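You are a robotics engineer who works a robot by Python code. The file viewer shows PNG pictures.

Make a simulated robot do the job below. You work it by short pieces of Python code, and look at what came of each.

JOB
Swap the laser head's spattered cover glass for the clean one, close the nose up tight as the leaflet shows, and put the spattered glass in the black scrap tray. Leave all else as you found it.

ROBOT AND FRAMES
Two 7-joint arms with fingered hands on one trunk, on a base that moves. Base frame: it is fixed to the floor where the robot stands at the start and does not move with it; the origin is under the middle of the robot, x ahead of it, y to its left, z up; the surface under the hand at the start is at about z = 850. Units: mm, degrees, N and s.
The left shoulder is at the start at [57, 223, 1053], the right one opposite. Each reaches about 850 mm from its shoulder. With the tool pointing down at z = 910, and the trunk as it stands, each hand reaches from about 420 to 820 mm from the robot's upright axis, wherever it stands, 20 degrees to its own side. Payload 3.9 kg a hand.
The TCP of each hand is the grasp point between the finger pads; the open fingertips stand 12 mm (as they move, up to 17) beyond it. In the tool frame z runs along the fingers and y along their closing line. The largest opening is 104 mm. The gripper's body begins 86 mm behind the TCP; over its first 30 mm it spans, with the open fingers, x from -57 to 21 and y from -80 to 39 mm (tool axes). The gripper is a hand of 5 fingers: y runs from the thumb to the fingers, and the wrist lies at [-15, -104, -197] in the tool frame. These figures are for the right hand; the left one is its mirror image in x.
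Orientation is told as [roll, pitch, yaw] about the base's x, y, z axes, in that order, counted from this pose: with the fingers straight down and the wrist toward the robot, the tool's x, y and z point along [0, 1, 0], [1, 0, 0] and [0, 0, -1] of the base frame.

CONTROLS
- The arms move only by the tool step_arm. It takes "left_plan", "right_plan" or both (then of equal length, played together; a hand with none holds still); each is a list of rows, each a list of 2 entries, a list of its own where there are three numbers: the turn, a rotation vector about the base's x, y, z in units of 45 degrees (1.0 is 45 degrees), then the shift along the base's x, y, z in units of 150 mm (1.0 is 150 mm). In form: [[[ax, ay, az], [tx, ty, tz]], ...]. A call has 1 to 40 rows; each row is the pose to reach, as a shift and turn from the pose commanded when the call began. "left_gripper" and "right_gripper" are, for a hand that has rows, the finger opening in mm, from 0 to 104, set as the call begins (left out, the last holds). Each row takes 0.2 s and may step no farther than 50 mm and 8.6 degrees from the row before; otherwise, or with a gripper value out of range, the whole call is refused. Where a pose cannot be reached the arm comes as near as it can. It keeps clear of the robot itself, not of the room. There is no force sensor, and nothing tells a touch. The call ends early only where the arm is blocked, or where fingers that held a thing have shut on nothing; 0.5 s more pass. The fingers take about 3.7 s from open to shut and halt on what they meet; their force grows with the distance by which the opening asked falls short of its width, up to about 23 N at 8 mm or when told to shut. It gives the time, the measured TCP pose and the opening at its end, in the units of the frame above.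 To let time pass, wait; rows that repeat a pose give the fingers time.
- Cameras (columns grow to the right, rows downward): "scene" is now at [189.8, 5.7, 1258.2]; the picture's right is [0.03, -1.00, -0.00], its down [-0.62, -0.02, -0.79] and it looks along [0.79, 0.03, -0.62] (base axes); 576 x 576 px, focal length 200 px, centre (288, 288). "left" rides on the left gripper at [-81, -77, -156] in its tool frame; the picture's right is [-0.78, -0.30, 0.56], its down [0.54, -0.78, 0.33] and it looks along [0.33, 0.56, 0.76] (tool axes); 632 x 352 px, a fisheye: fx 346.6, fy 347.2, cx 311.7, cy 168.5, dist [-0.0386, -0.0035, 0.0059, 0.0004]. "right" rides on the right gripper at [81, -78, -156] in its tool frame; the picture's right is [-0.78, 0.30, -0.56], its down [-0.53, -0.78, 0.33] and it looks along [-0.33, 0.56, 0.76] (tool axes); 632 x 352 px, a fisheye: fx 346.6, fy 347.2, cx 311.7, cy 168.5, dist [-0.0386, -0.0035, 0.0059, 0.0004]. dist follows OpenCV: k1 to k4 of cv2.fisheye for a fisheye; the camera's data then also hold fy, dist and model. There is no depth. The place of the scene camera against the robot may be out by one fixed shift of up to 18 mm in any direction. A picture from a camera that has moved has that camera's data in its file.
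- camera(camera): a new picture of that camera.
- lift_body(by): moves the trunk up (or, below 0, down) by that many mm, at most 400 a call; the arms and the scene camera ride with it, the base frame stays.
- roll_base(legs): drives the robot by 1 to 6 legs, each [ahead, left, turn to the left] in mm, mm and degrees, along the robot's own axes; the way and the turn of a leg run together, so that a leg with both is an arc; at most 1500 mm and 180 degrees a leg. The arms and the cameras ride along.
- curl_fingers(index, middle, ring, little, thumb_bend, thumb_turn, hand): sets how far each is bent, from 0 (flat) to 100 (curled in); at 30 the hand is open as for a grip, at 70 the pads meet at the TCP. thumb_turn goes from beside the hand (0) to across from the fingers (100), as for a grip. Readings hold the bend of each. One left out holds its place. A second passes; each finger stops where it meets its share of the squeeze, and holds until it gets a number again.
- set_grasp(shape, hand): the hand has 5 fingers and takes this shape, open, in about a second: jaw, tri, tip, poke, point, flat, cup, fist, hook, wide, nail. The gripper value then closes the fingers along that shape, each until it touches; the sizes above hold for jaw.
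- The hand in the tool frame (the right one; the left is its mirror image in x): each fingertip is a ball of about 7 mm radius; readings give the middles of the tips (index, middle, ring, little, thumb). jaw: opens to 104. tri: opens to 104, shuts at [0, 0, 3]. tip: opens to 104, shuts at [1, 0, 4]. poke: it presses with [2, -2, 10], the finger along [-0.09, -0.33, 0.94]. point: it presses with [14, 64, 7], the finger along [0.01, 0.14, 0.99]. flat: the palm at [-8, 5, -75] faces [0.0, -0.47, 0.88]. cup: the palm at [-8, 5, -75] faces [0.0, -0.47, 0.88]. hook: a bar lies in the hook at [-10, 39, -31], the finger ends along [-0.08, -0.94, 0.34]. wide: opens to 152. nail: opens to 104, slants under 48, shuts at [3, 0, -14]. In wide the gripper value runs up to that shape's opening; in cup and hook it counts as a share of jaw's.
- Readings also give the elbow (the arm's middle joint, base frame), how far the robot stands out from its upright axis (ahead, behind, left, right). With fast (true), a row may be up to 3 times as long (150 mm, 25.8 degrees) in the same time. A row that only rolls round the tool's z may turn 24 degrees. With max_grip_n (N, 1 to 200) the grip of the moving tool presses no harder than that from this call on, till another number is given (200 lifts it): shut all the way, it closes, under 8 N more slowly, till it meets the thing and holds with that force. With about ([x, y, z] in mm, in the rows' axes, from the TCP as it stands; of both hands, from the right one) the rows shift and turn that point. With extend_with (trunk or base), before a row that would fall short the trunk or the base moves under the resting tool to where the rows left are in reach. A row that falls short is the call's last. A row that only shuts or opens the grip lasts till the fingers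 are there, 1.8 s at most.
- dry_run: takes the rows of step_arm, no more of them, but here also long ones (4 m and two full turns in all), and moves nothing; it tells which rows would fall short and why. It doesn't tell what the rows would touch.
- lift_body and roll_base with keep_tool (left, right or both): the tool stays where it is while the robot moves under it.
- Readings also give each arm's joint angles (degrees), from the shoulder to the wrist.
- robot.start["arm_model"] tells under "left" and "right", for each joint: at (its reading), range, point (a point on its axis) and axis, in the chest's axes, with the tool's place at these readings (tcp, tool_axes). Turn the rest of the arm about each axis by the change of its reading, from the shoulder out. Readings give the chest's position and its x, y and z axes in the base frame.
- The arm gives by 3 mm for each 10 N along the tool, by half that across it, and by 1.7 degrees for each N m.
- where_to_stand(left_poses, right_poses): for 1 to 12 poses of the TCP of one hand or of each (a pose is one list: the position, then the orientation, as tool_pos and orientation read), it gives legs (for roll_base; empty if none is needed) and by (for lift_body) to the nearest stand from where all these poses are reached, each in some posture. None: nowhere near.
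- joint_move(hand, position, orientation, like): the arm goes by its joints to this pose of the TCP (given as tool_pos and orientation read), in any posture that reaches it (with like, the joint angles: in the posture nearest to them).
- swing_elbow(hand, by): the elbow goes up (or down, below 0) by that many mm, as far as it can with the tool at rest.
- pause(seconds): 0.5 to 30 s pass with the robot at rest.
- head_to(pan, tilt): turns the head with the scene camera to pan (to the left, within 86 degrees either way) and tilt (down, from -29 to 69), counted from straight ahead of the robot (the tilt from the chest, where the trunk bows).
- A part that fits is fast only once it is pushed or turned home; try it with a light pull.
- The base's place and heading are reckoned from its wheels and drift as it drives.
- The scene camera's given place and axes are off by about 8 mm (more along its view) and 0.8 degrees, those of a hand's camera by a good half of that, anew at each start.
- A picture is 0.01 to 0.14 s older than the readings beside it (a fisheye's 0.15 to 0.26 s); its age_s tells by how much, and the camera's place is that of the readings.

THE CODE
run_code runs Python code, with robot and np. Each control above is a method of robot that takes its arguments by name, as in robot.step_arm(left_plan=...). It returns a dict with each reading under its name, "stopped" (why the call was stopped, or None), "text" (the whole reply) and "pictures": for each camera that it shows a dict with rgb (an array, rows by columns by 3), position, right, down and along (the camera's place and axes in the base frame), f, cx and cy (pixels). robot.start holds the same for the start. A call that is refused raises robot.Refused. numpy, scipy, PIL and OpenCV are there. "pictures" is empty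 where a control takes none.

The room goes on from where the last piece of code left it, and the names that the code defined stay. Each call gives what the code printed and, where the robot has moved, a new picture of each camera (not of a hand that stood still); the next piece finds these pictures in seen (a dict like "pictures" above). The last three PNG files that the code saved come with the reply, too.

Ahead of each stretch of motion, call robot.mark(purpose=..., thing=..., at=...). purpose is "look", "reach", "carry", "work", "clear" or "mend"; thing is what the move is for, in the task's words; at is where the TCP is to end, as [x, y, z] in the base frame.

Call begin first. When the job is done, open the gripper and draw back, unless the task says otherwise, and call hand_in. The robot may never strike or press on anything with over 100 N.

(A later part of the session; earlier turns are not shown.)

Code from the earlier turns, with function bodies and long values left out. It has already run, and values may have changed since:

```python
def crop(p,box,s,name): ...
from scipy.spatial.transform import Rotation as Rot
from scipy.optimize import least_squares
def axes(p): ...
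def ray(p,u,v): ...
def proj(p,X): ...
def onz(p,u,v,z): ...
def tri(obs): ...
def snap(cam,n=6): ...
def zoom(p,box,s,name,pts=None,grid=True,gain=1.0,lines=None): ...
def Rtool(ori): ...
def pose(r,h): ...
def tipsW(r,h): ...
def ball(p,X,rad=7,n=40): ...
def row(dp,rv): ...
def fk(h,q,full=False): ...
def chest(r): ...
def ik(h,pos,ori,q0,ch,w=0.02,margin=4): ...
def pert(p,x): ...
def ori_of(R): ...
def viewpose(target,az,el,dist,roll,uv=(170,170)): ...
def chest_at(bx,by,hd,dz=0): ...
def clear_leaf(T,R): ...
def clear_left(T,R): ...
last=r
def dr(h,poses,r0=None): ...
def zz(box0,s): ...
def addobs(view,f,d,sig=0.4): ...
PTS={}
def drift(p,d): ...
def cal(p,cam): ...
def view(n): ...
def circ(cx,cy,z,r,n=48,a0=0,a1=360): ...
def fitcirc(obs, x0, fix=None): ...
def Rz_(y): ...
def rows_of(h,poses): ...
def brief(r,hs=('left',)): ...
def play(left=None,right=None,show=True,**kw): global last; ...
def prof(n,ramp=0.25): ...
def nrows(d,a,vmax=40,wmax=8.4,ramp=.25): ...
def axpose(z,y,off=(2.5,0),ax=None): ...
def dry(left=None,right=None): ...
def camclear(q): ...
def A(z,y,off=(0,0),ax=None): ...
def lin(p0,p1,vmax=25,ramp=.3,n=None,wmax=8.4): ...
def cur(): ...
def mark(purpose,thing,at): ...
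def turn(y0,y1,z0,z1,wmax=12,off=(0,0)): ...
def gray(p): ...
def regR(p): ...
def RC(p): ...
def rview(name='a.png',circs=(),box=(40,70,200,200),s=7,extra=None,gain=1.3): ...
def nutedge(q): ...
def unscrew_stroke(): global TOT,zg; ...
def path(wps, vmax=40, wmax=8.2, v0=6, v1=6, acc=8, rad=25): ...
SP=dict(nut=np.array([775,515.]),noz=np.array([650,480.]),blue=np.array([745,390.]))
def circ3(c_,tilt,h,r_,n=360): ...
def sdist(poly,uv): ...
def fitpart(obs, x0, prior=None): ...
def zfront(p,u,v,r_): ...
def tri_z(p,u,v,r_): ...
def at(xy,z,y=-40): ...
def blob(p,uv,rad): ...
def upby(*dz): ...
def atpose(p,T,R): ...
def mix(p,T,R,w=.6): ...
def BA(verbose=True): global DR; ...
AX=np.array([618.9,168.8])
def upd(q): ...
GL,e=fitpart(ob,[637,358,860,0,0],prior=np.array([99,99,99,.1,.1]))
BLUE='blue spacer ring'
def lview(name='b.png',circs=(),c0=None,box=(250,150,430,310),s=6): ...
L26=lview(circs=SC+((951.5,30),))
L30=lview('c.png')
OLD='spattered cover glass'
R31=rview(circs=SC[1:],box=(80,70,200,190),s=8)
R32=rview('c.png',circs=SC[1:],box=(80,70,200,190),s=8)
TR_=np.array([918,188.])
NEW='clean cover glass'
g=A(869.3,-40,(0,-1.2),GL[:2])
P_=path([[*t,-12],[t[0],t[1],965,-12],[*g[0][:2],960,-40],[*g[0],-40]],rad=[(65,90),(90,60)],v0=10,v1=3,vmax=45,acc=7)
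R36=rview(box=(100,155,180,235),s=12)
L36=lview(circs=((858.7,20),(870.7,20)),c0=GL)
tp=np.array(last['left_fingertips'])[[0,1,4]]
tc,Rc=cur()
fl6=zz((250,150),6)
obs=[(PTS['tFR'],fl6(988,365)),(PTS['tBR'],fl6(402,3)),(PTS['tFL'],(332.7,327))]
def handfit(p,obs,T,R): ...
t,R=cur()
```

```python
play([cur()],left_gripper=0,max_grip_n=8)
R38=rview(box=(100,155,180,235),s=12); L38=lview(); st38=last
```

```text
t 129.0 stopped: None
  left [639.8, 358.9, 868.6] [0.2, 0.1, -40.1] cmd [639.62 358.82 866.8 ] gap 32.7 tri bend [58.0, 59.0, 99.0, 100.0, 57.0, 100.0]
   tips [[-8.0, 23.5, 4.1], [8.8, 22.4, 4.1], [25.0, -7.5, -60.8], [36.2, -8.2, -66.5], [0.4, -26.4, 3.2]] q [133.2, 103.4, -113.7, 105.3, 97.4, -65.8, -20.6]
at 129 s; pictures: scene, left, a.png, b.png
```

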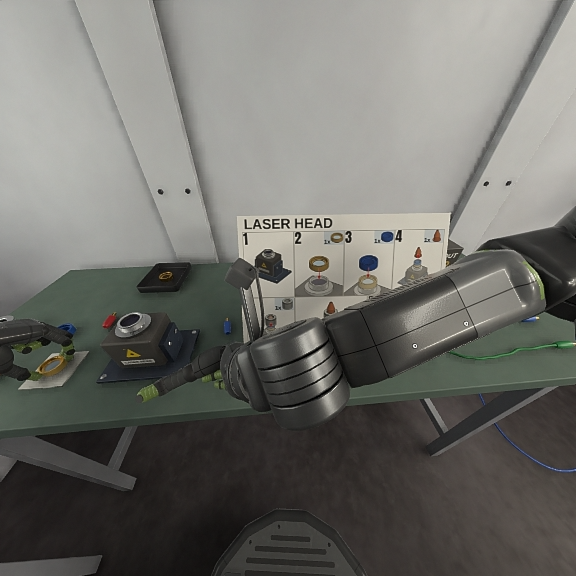

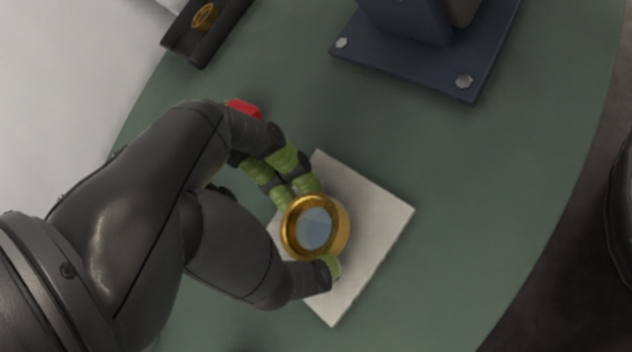

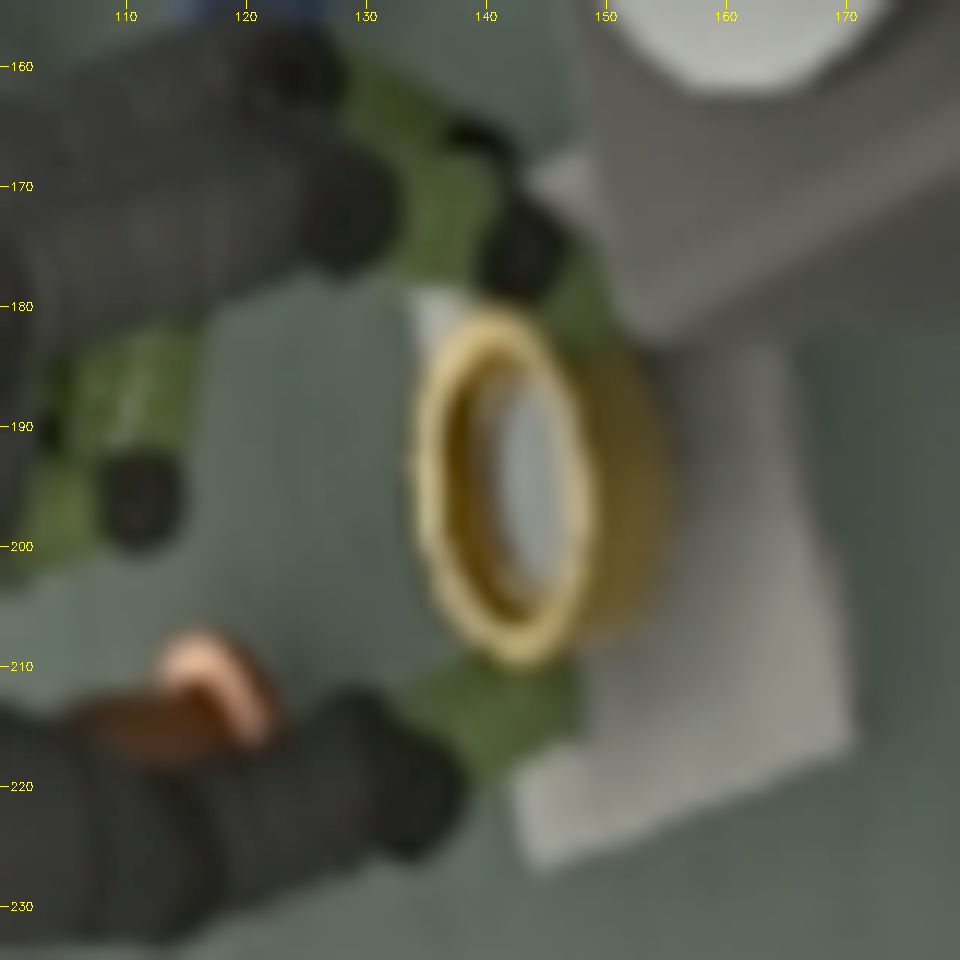

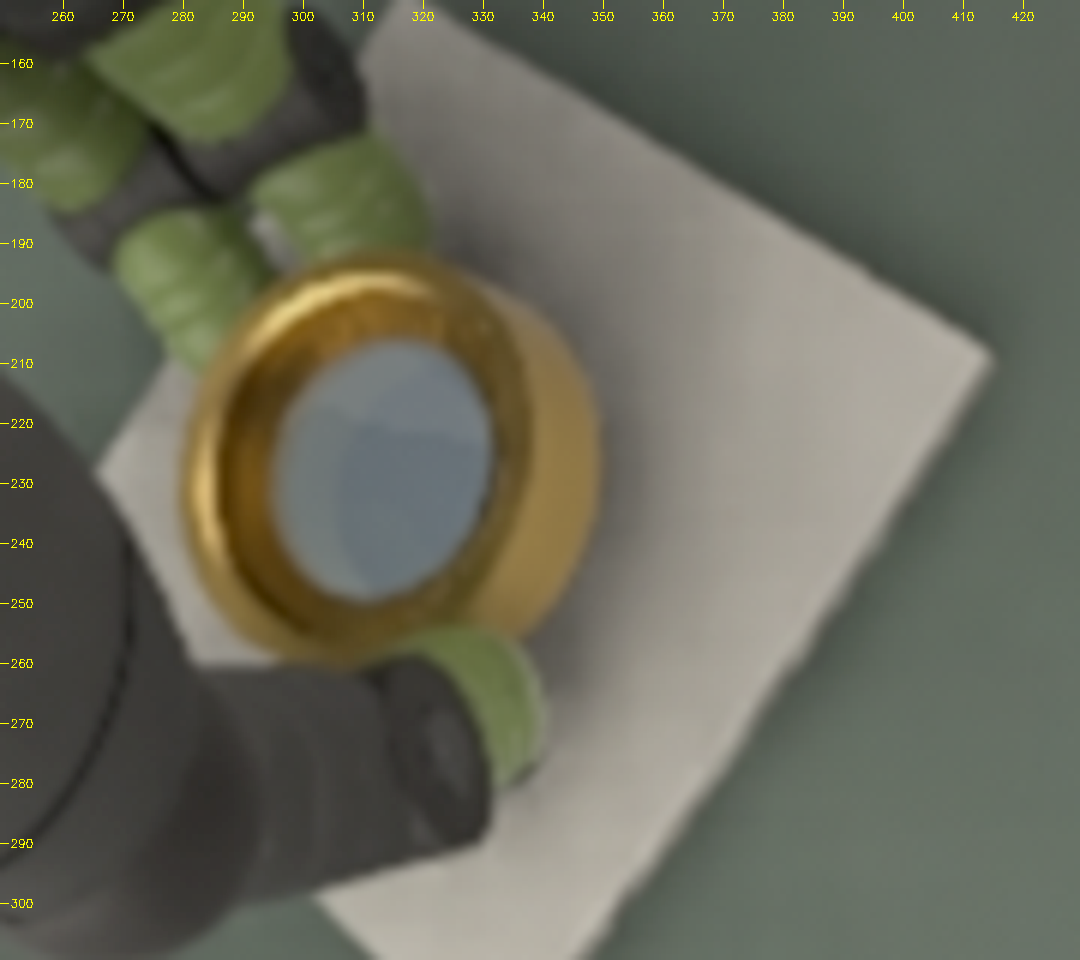

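```python
g=A(985,-40,(0.3,-0.7)); t=cur()[0]
P_=path([[*t,-40],[t[0],t[1],1005,-40],[*g[0][:2],1030,-40],[*g[0],-40]],rad=[(100,80),(80,30)],v0=4,v1=3,vmax=40,acc=6)
print(np.array([p[0] for p in P_]).round(),dry(P_))
mark('carry',NEW,[*g[0][:2],974.5]); play(P_)
R39=rview(circs=((964.2,21),(974.5,20),(986.5,20)),box=(95,85,185,170),s=12); L39=lview(circs=((974.5,20),(986.5,20),(951.5,30)),box=(265,175,395,295),s=8); st39=last
S39=snap('scene'); ps=cal(S39,'scene'); zoom(S39,(95,285,165,355),13,'c.png',gain=1.3,pts=[proj(ps,circ(*AX,z,r_)) for z,r_ in ((974.5,20),(986.5,20),(951.5,30))])
```

```text
[[ 640.  359.  874.]
 [ 640.  359.  886.]
 [ 640.  359.  905.]
 [ 639.  357.  929.]
 [ 639.  351.  958.]
 [ 637.  334.  989.]
 [ 633.  301. 1010.]
 [ 629.  263. 1018.]
 [ 626.  229. 1022.]
 [ 623.  200. 1022.]
 [ 620.  178. 1016.]
 [ 619.  168. 1003.]
 [ 619.  168.  991.]
 [ 619.  168.  985.]] every row is in reach
t 132.2 stopped: None
  left [619.3, 168.5, 983.9] [-0.1, 0.0, -40.1] cmd [619.24 168.12 985.  ] gap 31.7 tri bend [58.0, 59.0, 100.0, 100.0, 57.0, 100.0]
   tips [[-9.3, 22.4, 3.7], [8.8, 22.4, 4.1], [25.1, -3.9, -64.8], [37.2, -5.3, -70.4], [-0.9, -25.3, 3.7]] q [136.3, 79.5, -104.4, 119.6, 94.6, -70.7, 20.0]
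at 132 s; pictures: scene, left, a.png, b.png, c.png
```

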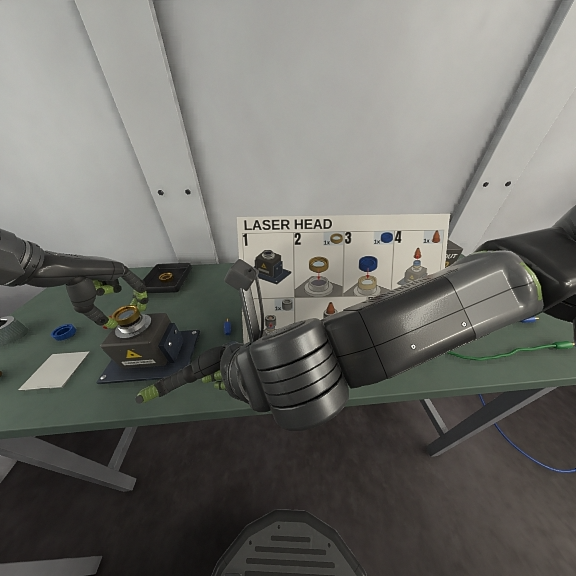

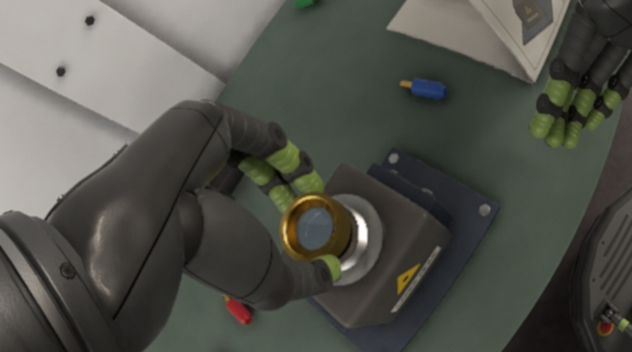

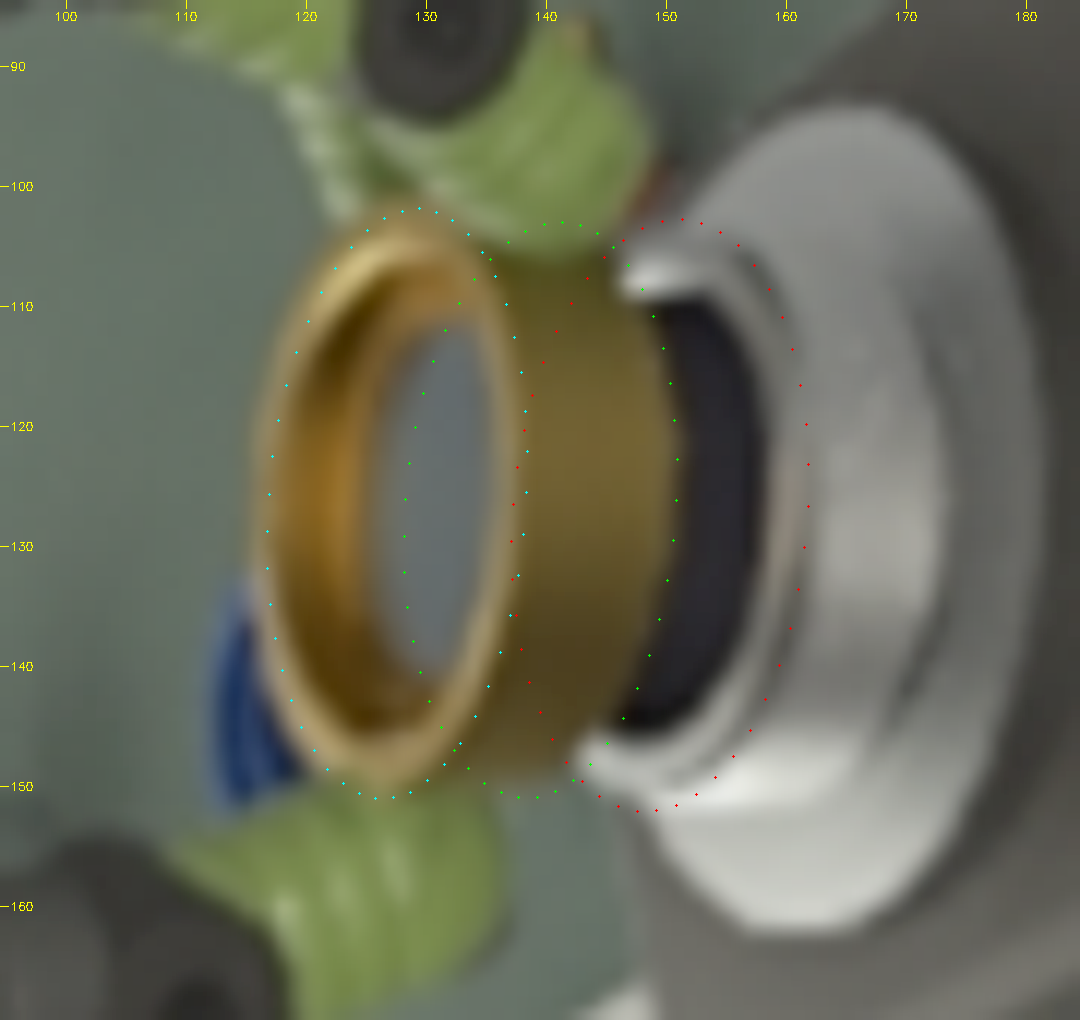

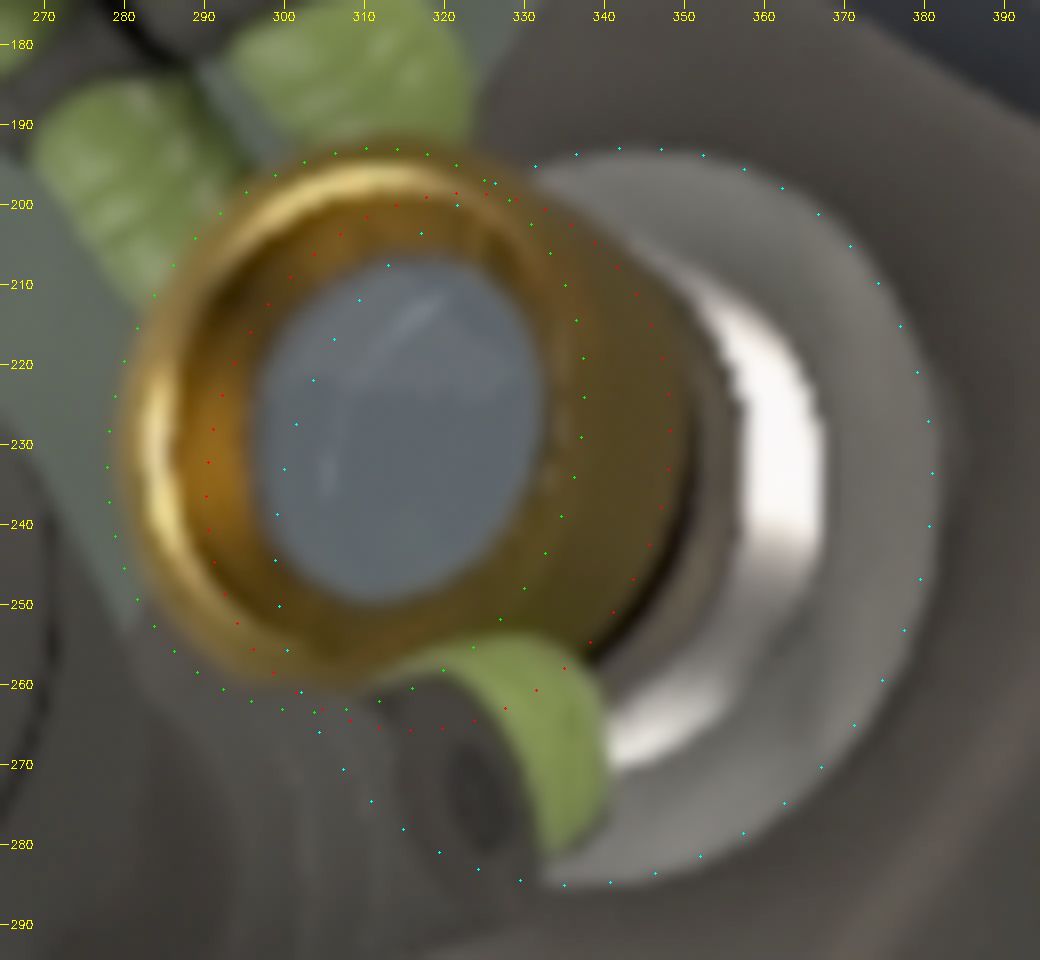

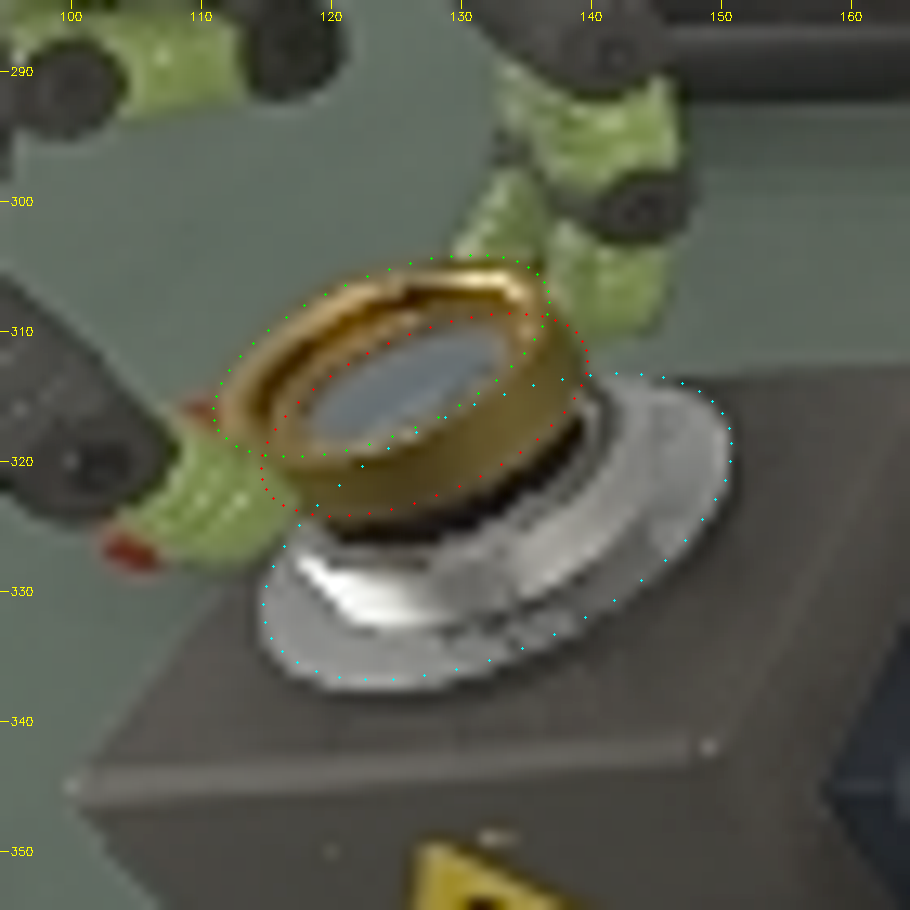

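```python
def tooloff(x,y): return Rz_(-40)@[x,y,0]
def down(dxy,dzs):
    t,R=cur(); return [(t+np.array([dxy[0],dxy[1],0])*min(1,(i+1)/2)+[0,0,-d],R) for i,d in enumerate(dzs)]
play(down(tooloff(0,-.6),(2,4.5,7,9,10.5,11.5)))
GC=((964.2,20),(976.3,20))
R40=rview(circs=GC,box=(95,85,185,170),s=12); L40=lview(circs=GC+((951.5,30),),box=(265,175,395,295),s=8); st40=last
zoom(R32,(95,85,185,170),12,'c.png',gain=1.3,pts=[proj(R32,circ(*AX,z,r_)) for z,r_ in GC])
```

```text
t 133.7 stopped: None
  left [619.5, 169.2, 974.4] [-0.2, -0.1, -40.0] cmd [618.78 168.51 973.5 ] gap 31.7 tri bend [58.0, 59.0, 100.0, 100.0, 57.0, 100.0]
   tips [[-9.3, 22.4, 3.7], [8.8, 22.4, 4.1], [25.1, -3.9, -64.8], [37.2, -5.3, -70.4], [0.7, -26.3, 3.4]] q [135.3, 80.4, -104.7, 120.4, 93.5, -69.6, 20.0]
at 134 s; pictures: scene, left, a.png, b.png, c.png
```

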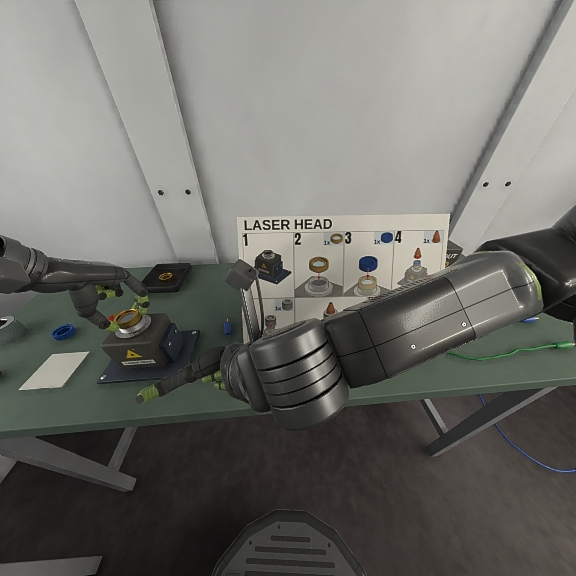

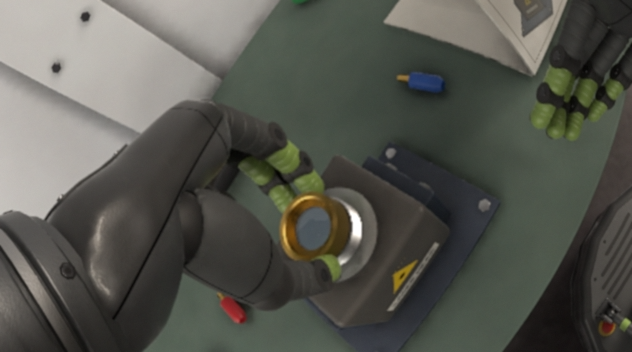

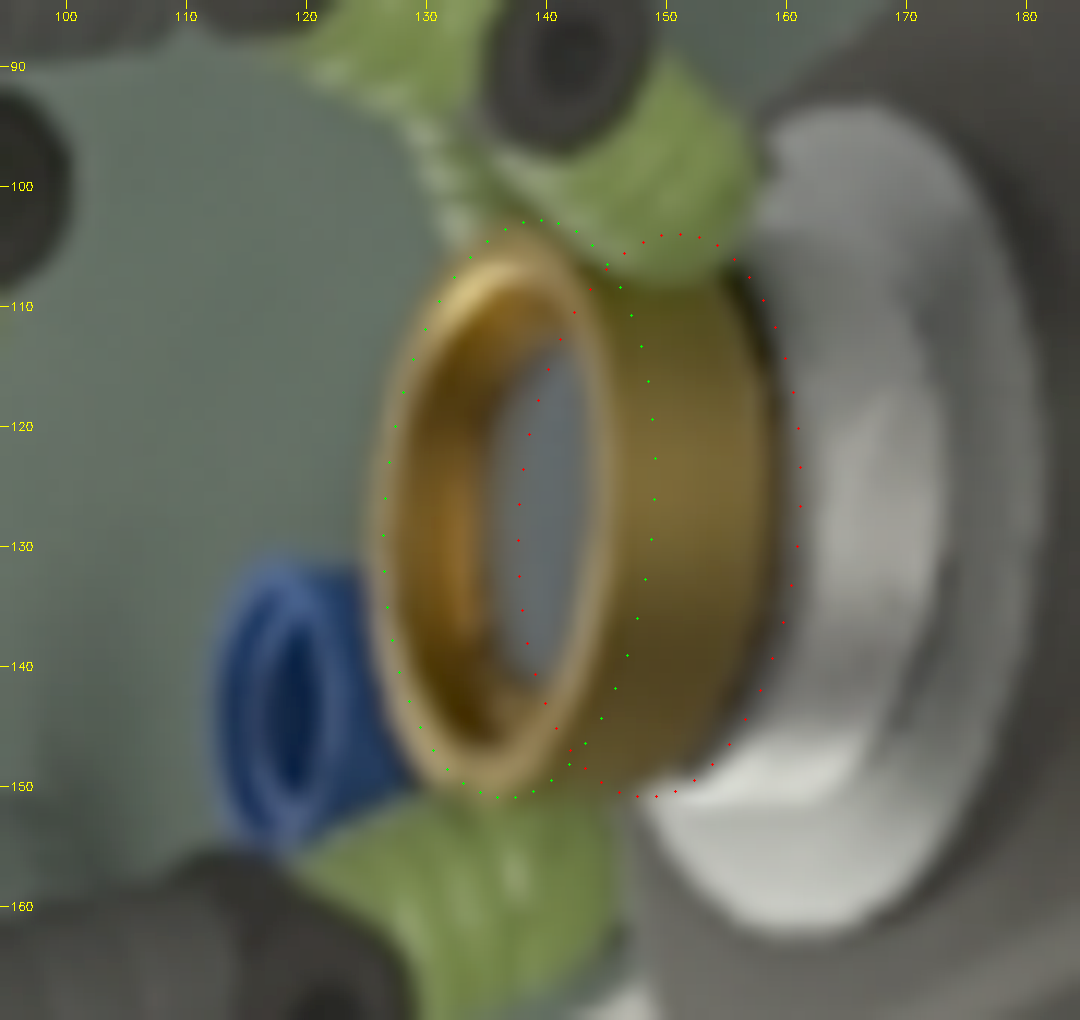

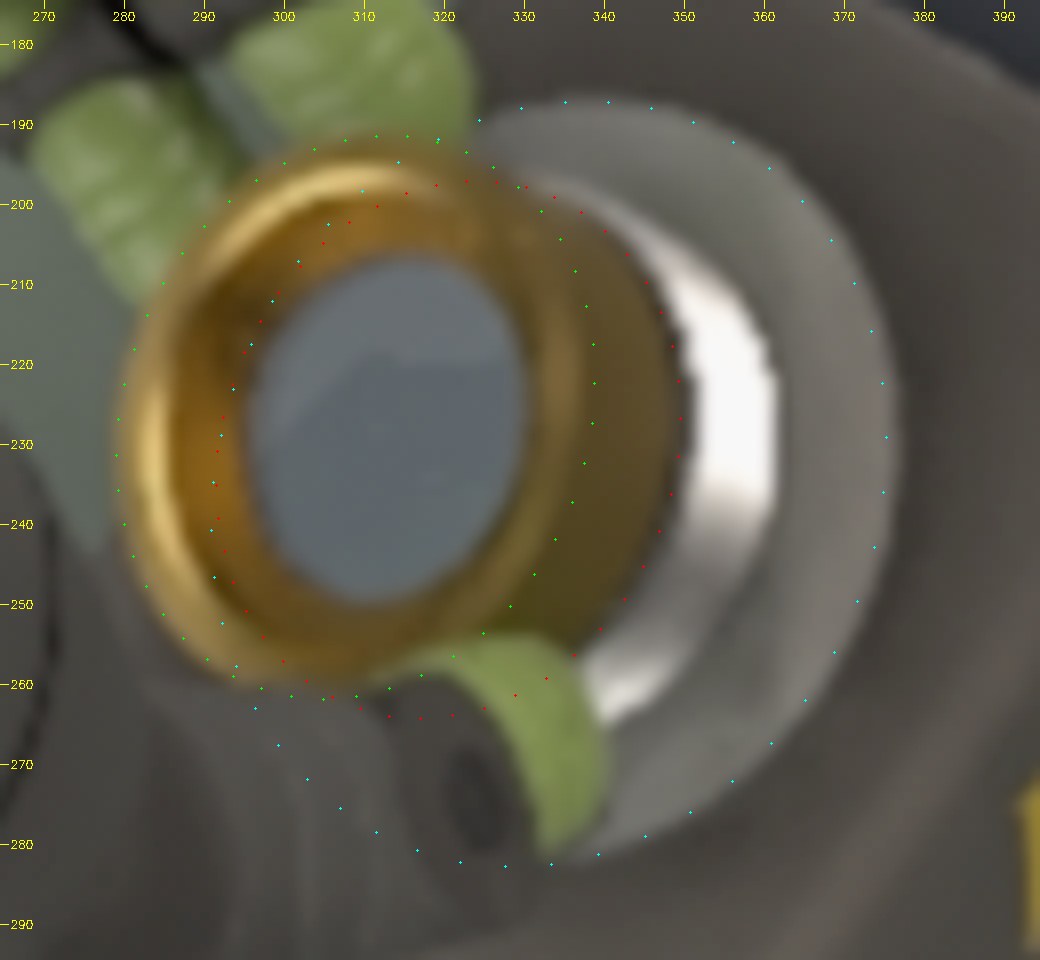

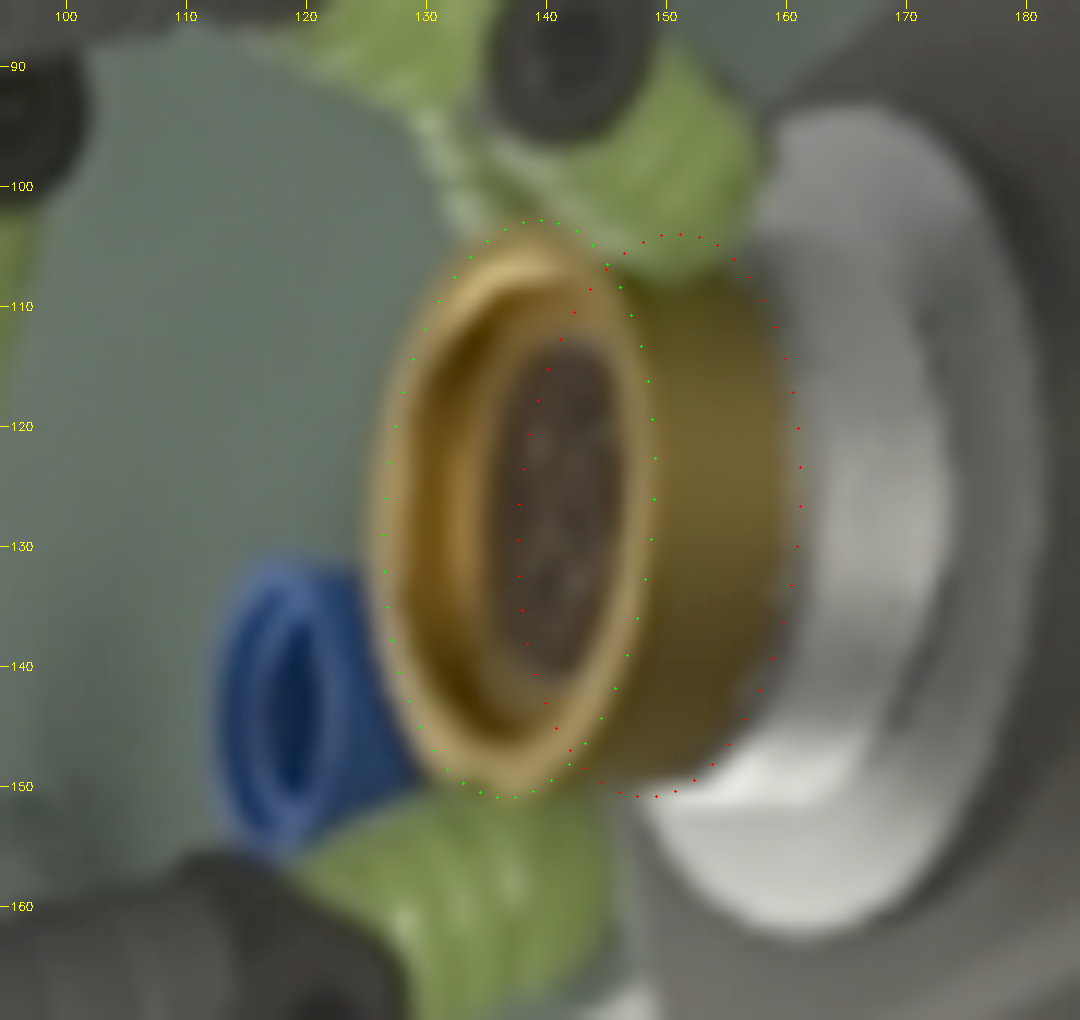

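```python
t,R=cur(); mark('work',NEW,t+tooloff(1.1,0))
play([(t+tooloff(.6,0),R),(t+tooloff(1.1,0),R)])
R41=rview(circs=GC,box=(95,85,185,170),s=12); L41=lview(circs=GC+((951.5,30),),box=(265,175,395,295),s=8); st41=last
```

```text
t 134.3 stopped: None
  left [619.7, 169.3, 974.4] [-0.3, 0.0, -40.1] cmd [619.49 169.35 973.5 ] gap 31.6 tri bend [58.0, 59.0, 100.0, 100.0, 57.0, 100.0]
   tips [[-9.3, 22.4, 3.7], [8.8, 22.4, 4.1], [25.1, -3.9, -64.8], [37.2, -5.3, -70.4], [0.7, -26.3, 3.4]] q [135.2, 80.3, -104.7, 120.3, 93.6, -69.6, 19.9]
at 134 s; pictures: scene, a.png, b.png
```

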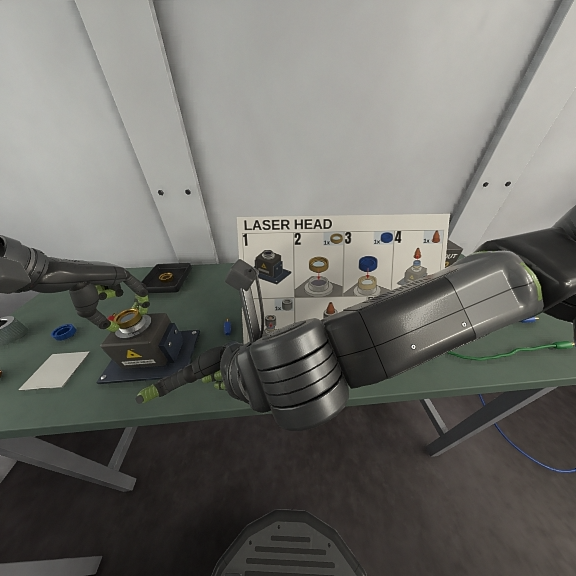

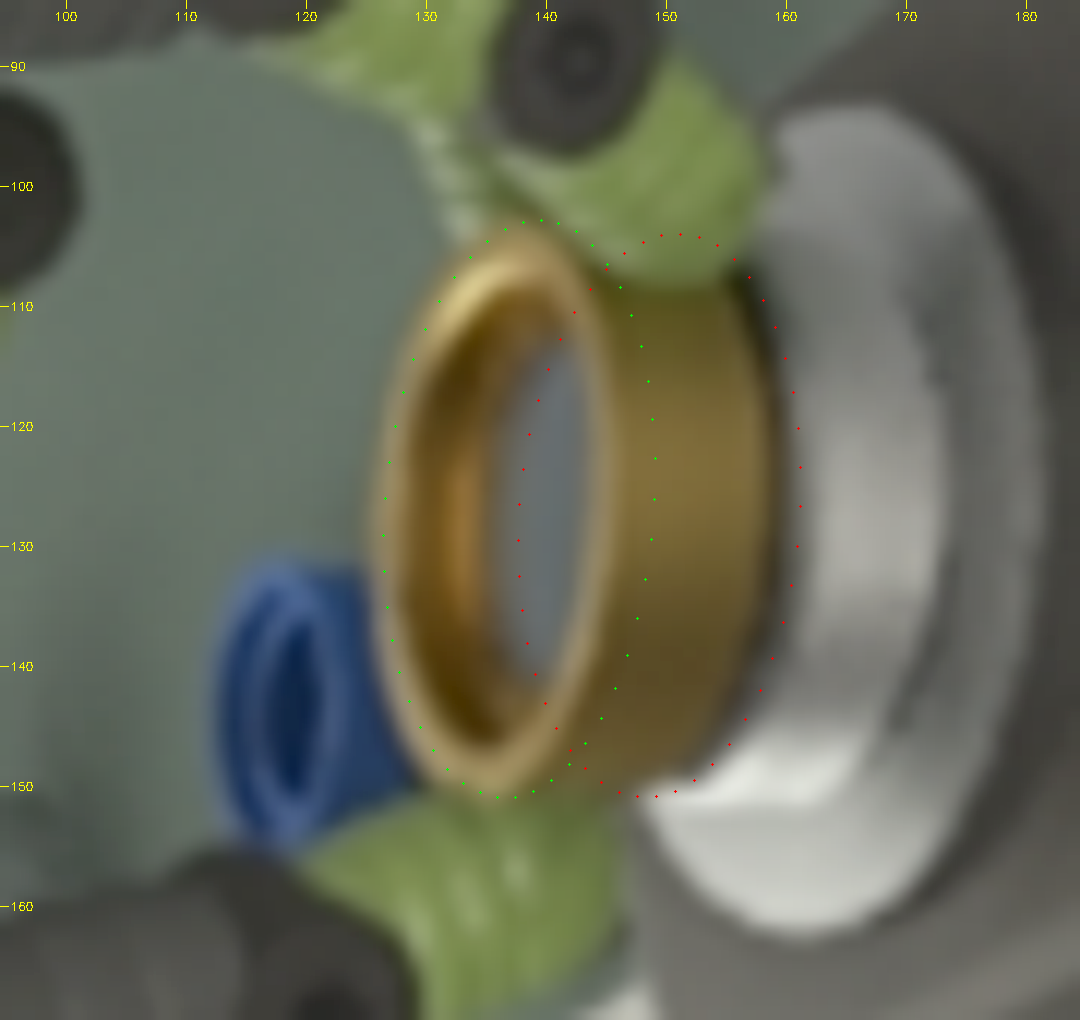

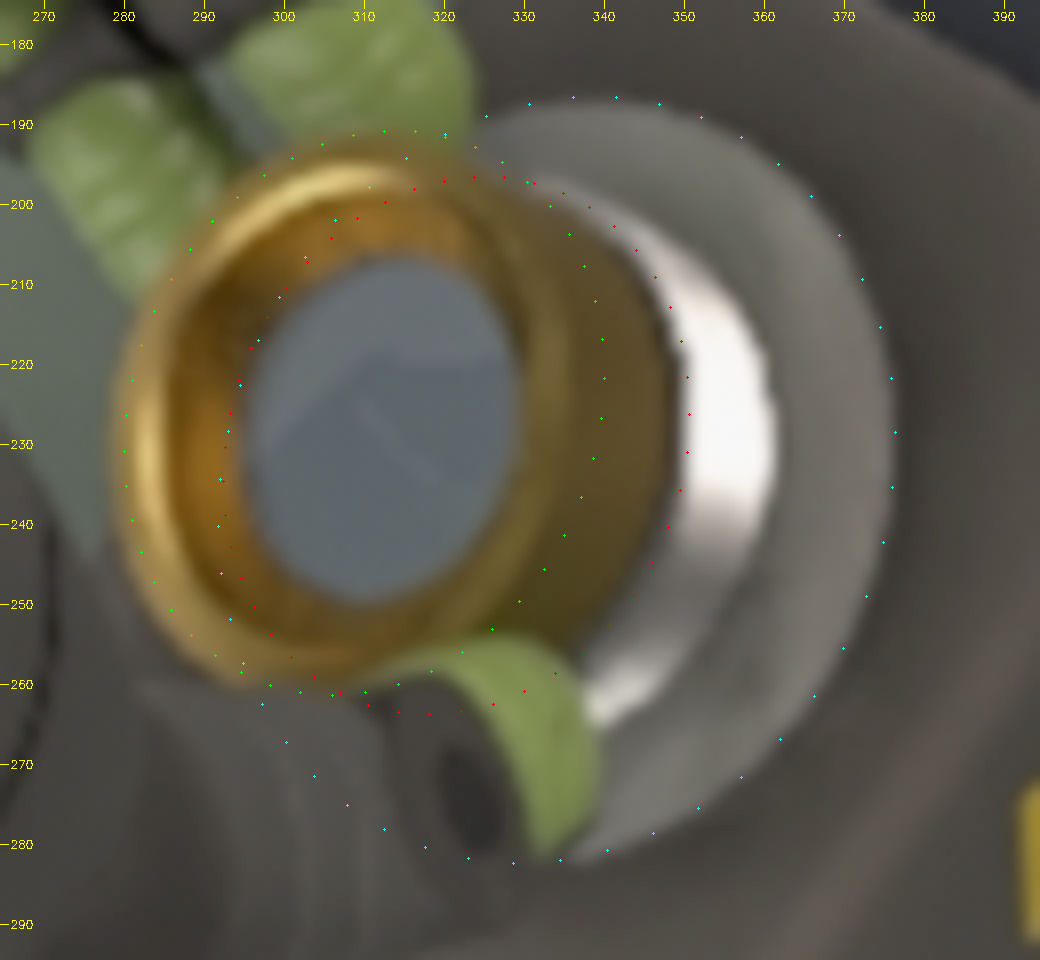

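```python
mark('clear',NEW,cur()[0]+[0,0,40])
play([cur()],left_gripper=52)
R42=rview(circs=GC,box=(95,85,185,170),s=12); L42=lview(circs=GC+((951.5,30),),box=(265,175,395,295),s=8); st42=last
zoom(R31,(95,85,185,170),12,'c.png',gain=1.3,pts=[proj(R31,circ(*AX,z,r_)) for z,r_ in GC])
```

```text
t 136.0 stopped: None
  left [619.6, 169.2, 974.0] [-0.3, 0.0, -40.1] cmd [619.49 169.35 973.5 ] gap 51.3 tri bend [50.0, 50.0, 96.0, 97.0, 51.0, 100.0]
   tips [[-8.9, 33.1, 4.0], [9.0, 33.0, 3.1], [24.8, -7.3, -55.8], [37.2, -7.5, -62.8], [0.0, -33.8, 2.4]] q [135.1, 80.3, -104.7, 120.3, 93.5, -69.6, 19.9]
at 136 s; pictures: scene, left, a.png, b.png, c.png
```

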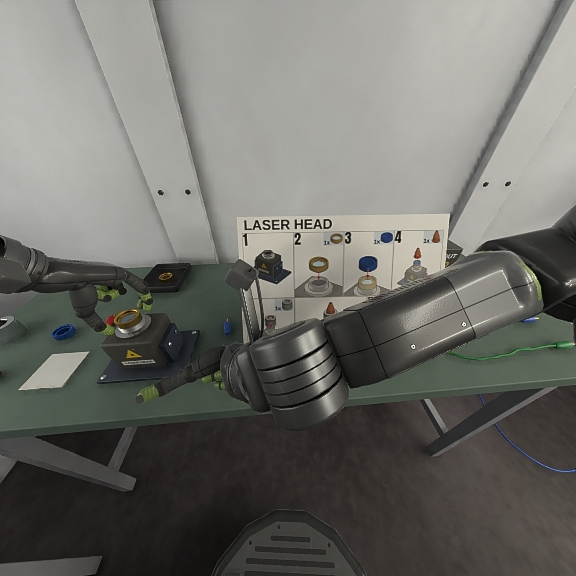

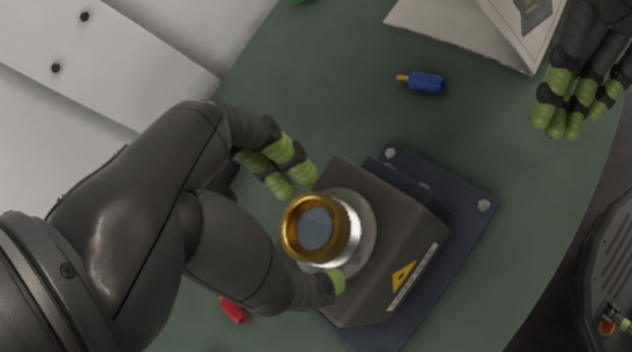

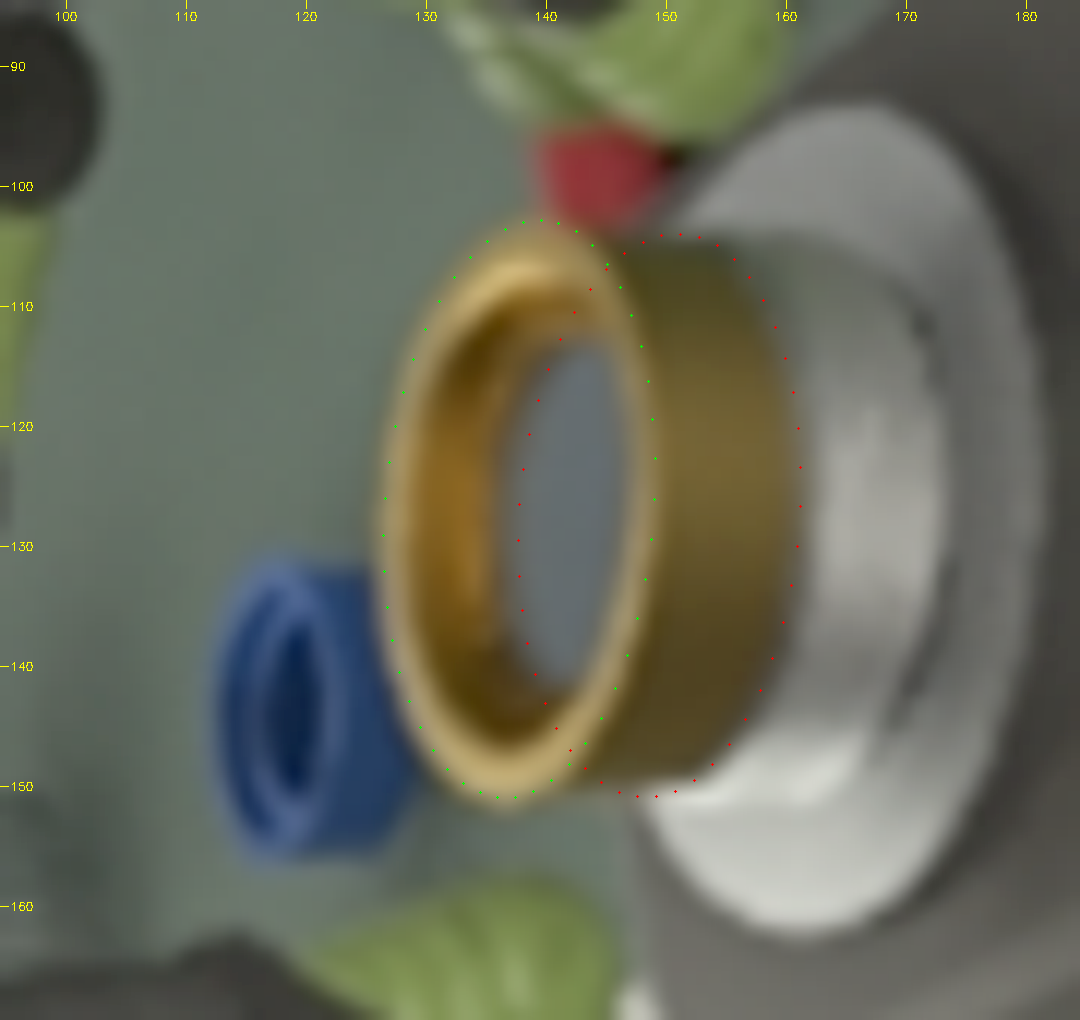

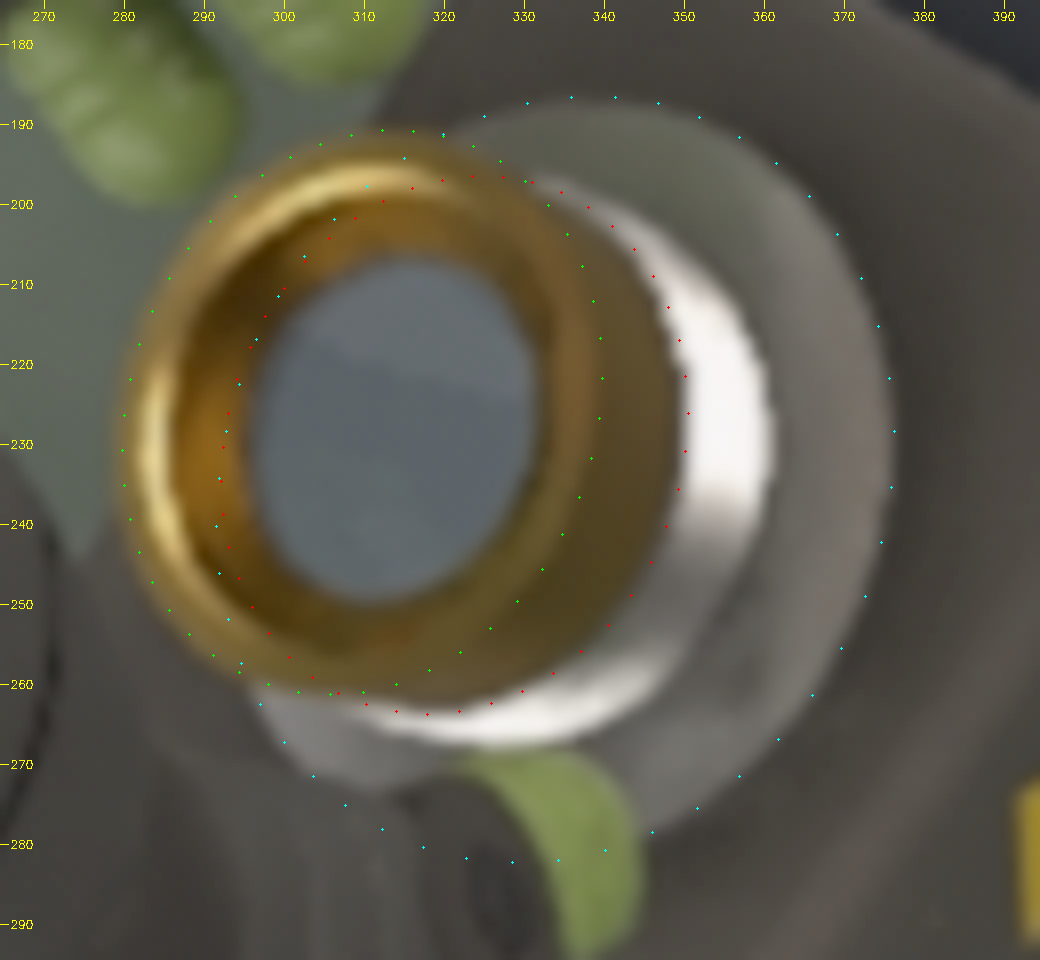

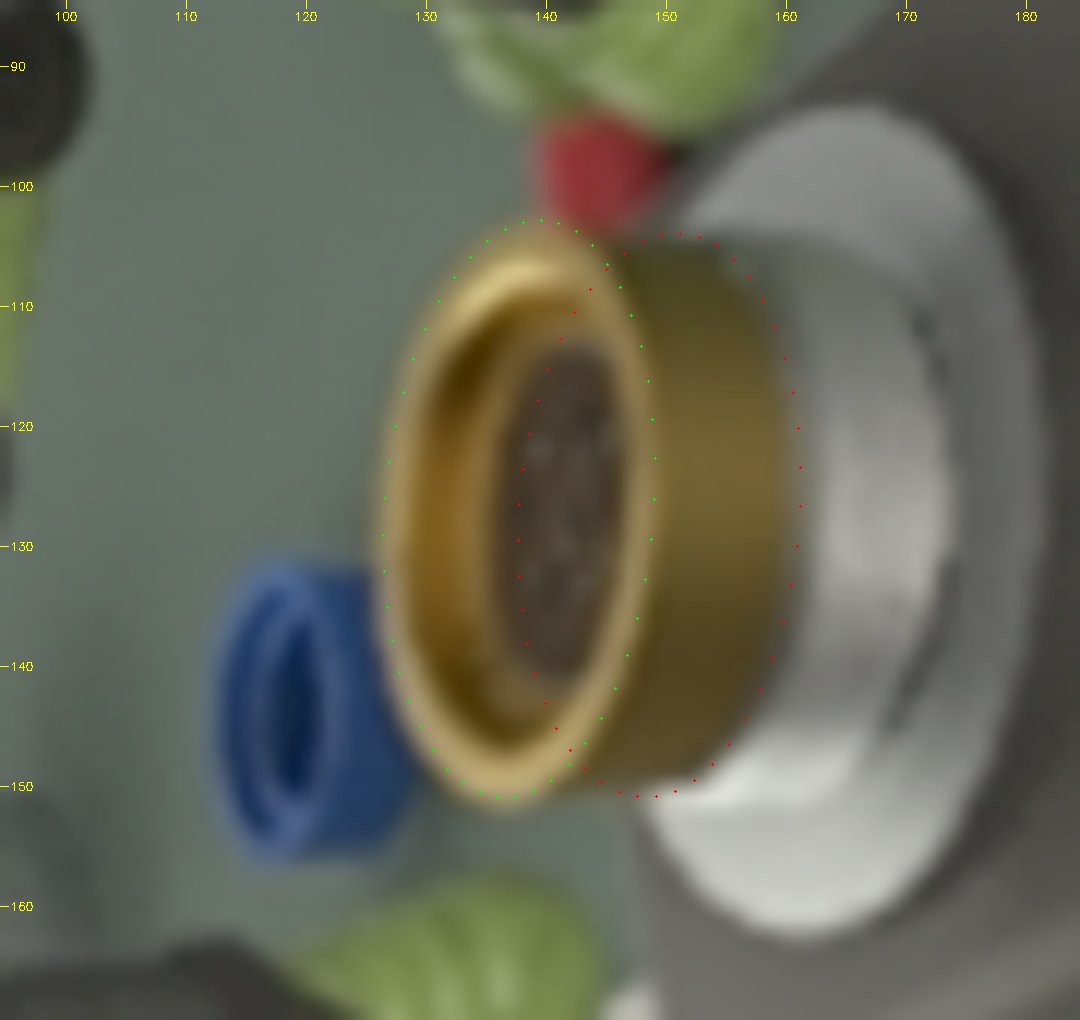

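```python
f12=zz((95,85),12)
ob=[(L30,14.3,20,[fl6(*a) for a in [(385,269),(280,305),(210,400),(183,520),(210,620),(280,685),(460,285)]]),(L30,0,20,[fl6(*a) for a in [(575,365),(617,480),(595,580),(530,665)]]),(R42,14.3,20,[f12(*a) for a in [(210,720),(280,555),(280,866)]])]
print(fitpart(ob[:2],[*SP['blue'],855,0,0],prior=np.array([99,99,99,.1,.1])))
BLP,e=fitpart(ob,[*SP['blue'],855,0,0],prior=np.array([99,99,99,.1,.1])); print(BLP,e)
ob=[(L26,14.3,20,[fl6(*a) for a in [(375,267),(265,300),(190,400),(166,510),(190,610),(265,678),(440,276)]]),(L26,0,20,[fl6(*a) for a in [(560,365),(603,480),(580,580),(520,660)]])]
print('check on stack',fitpart(ob,[*AX,976,0,0],prior=np.array([99,99,99,.1,.1])))
```

```text
(array([743.32, 391.13, 855.08,   0.  ,   0.  ]), np.float64(0.34530047714926887))
[743.24 391.12 855.21   0.     0.  ] 0.34326715663207424
check on stack (array([618.59, 170.36, 975.32,   0.01,  -0.  ]), np.float64(0.3638018282352721))
at 136 s; pictures: none, as the robot has not moved
```

```python
g=A(865,-40,(0,-1.2),BLP[:2]); t=cur()[0]
P_=path([[*t,-40],[t[0],t[1],1030,-40],[*g[0][:2],965,-40],[*g[0],-40]],rad=[(32,80),(90,65)],v0=8,v1=1.5,vmax=45,acc=6)
print(np.array([p[0] for p in P_]).round(),dry(P_))
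mark('reach',BLUE,g[0]); play(P_)
L43=lview(circs=((855.1,20),(869.4,20)),c0=BLP); st43=last
zoom(L26,(250,150,430,310),6,'c.png',gain=1.3)
```

```text
[[ 619.  169.  984.]
 [ 620.  169. 1000.]
 [ 626.  180. 1015.]
 [ 639.  203. 1017.]
 [ 654.  231. 1012.]
 [ 672.  263. 1003.]
 [ 692.  299.  992.]
 [ 712.  334.  980.]
 [ 728.  362.  963.]
 [ 739.  381.  940.]
 [ 743.  389.  916.]
 [ 744.  390.  895.]
 [ 744.  390.  879.]
 [ 744.  390.  870.]
 [ 744.  390.  865.]] every row is in reach
t 139.4 stopped: None
  left [744.6, 391.0, 865.5] [-0.3, 0.1, -40.1] cmd [744.15 390.35 865.  ] gap 51.4 tri bend [50.0, 50.0, 95.0, 96.0, 51.0, 100.0]
   tips [[-8.9, 33.1, 4.0], [9.0, 33.0, 3.1], [24.8, -7.3, -55.8], [36.0, -8.6, -62.5], [0.0, -33.8, 2.4]] q [120.5, 84.4, -111.4, 75.9, 113.2, -59.1, -36.8]
at 139 s; pictures: scene, left, b.png, c.png
```

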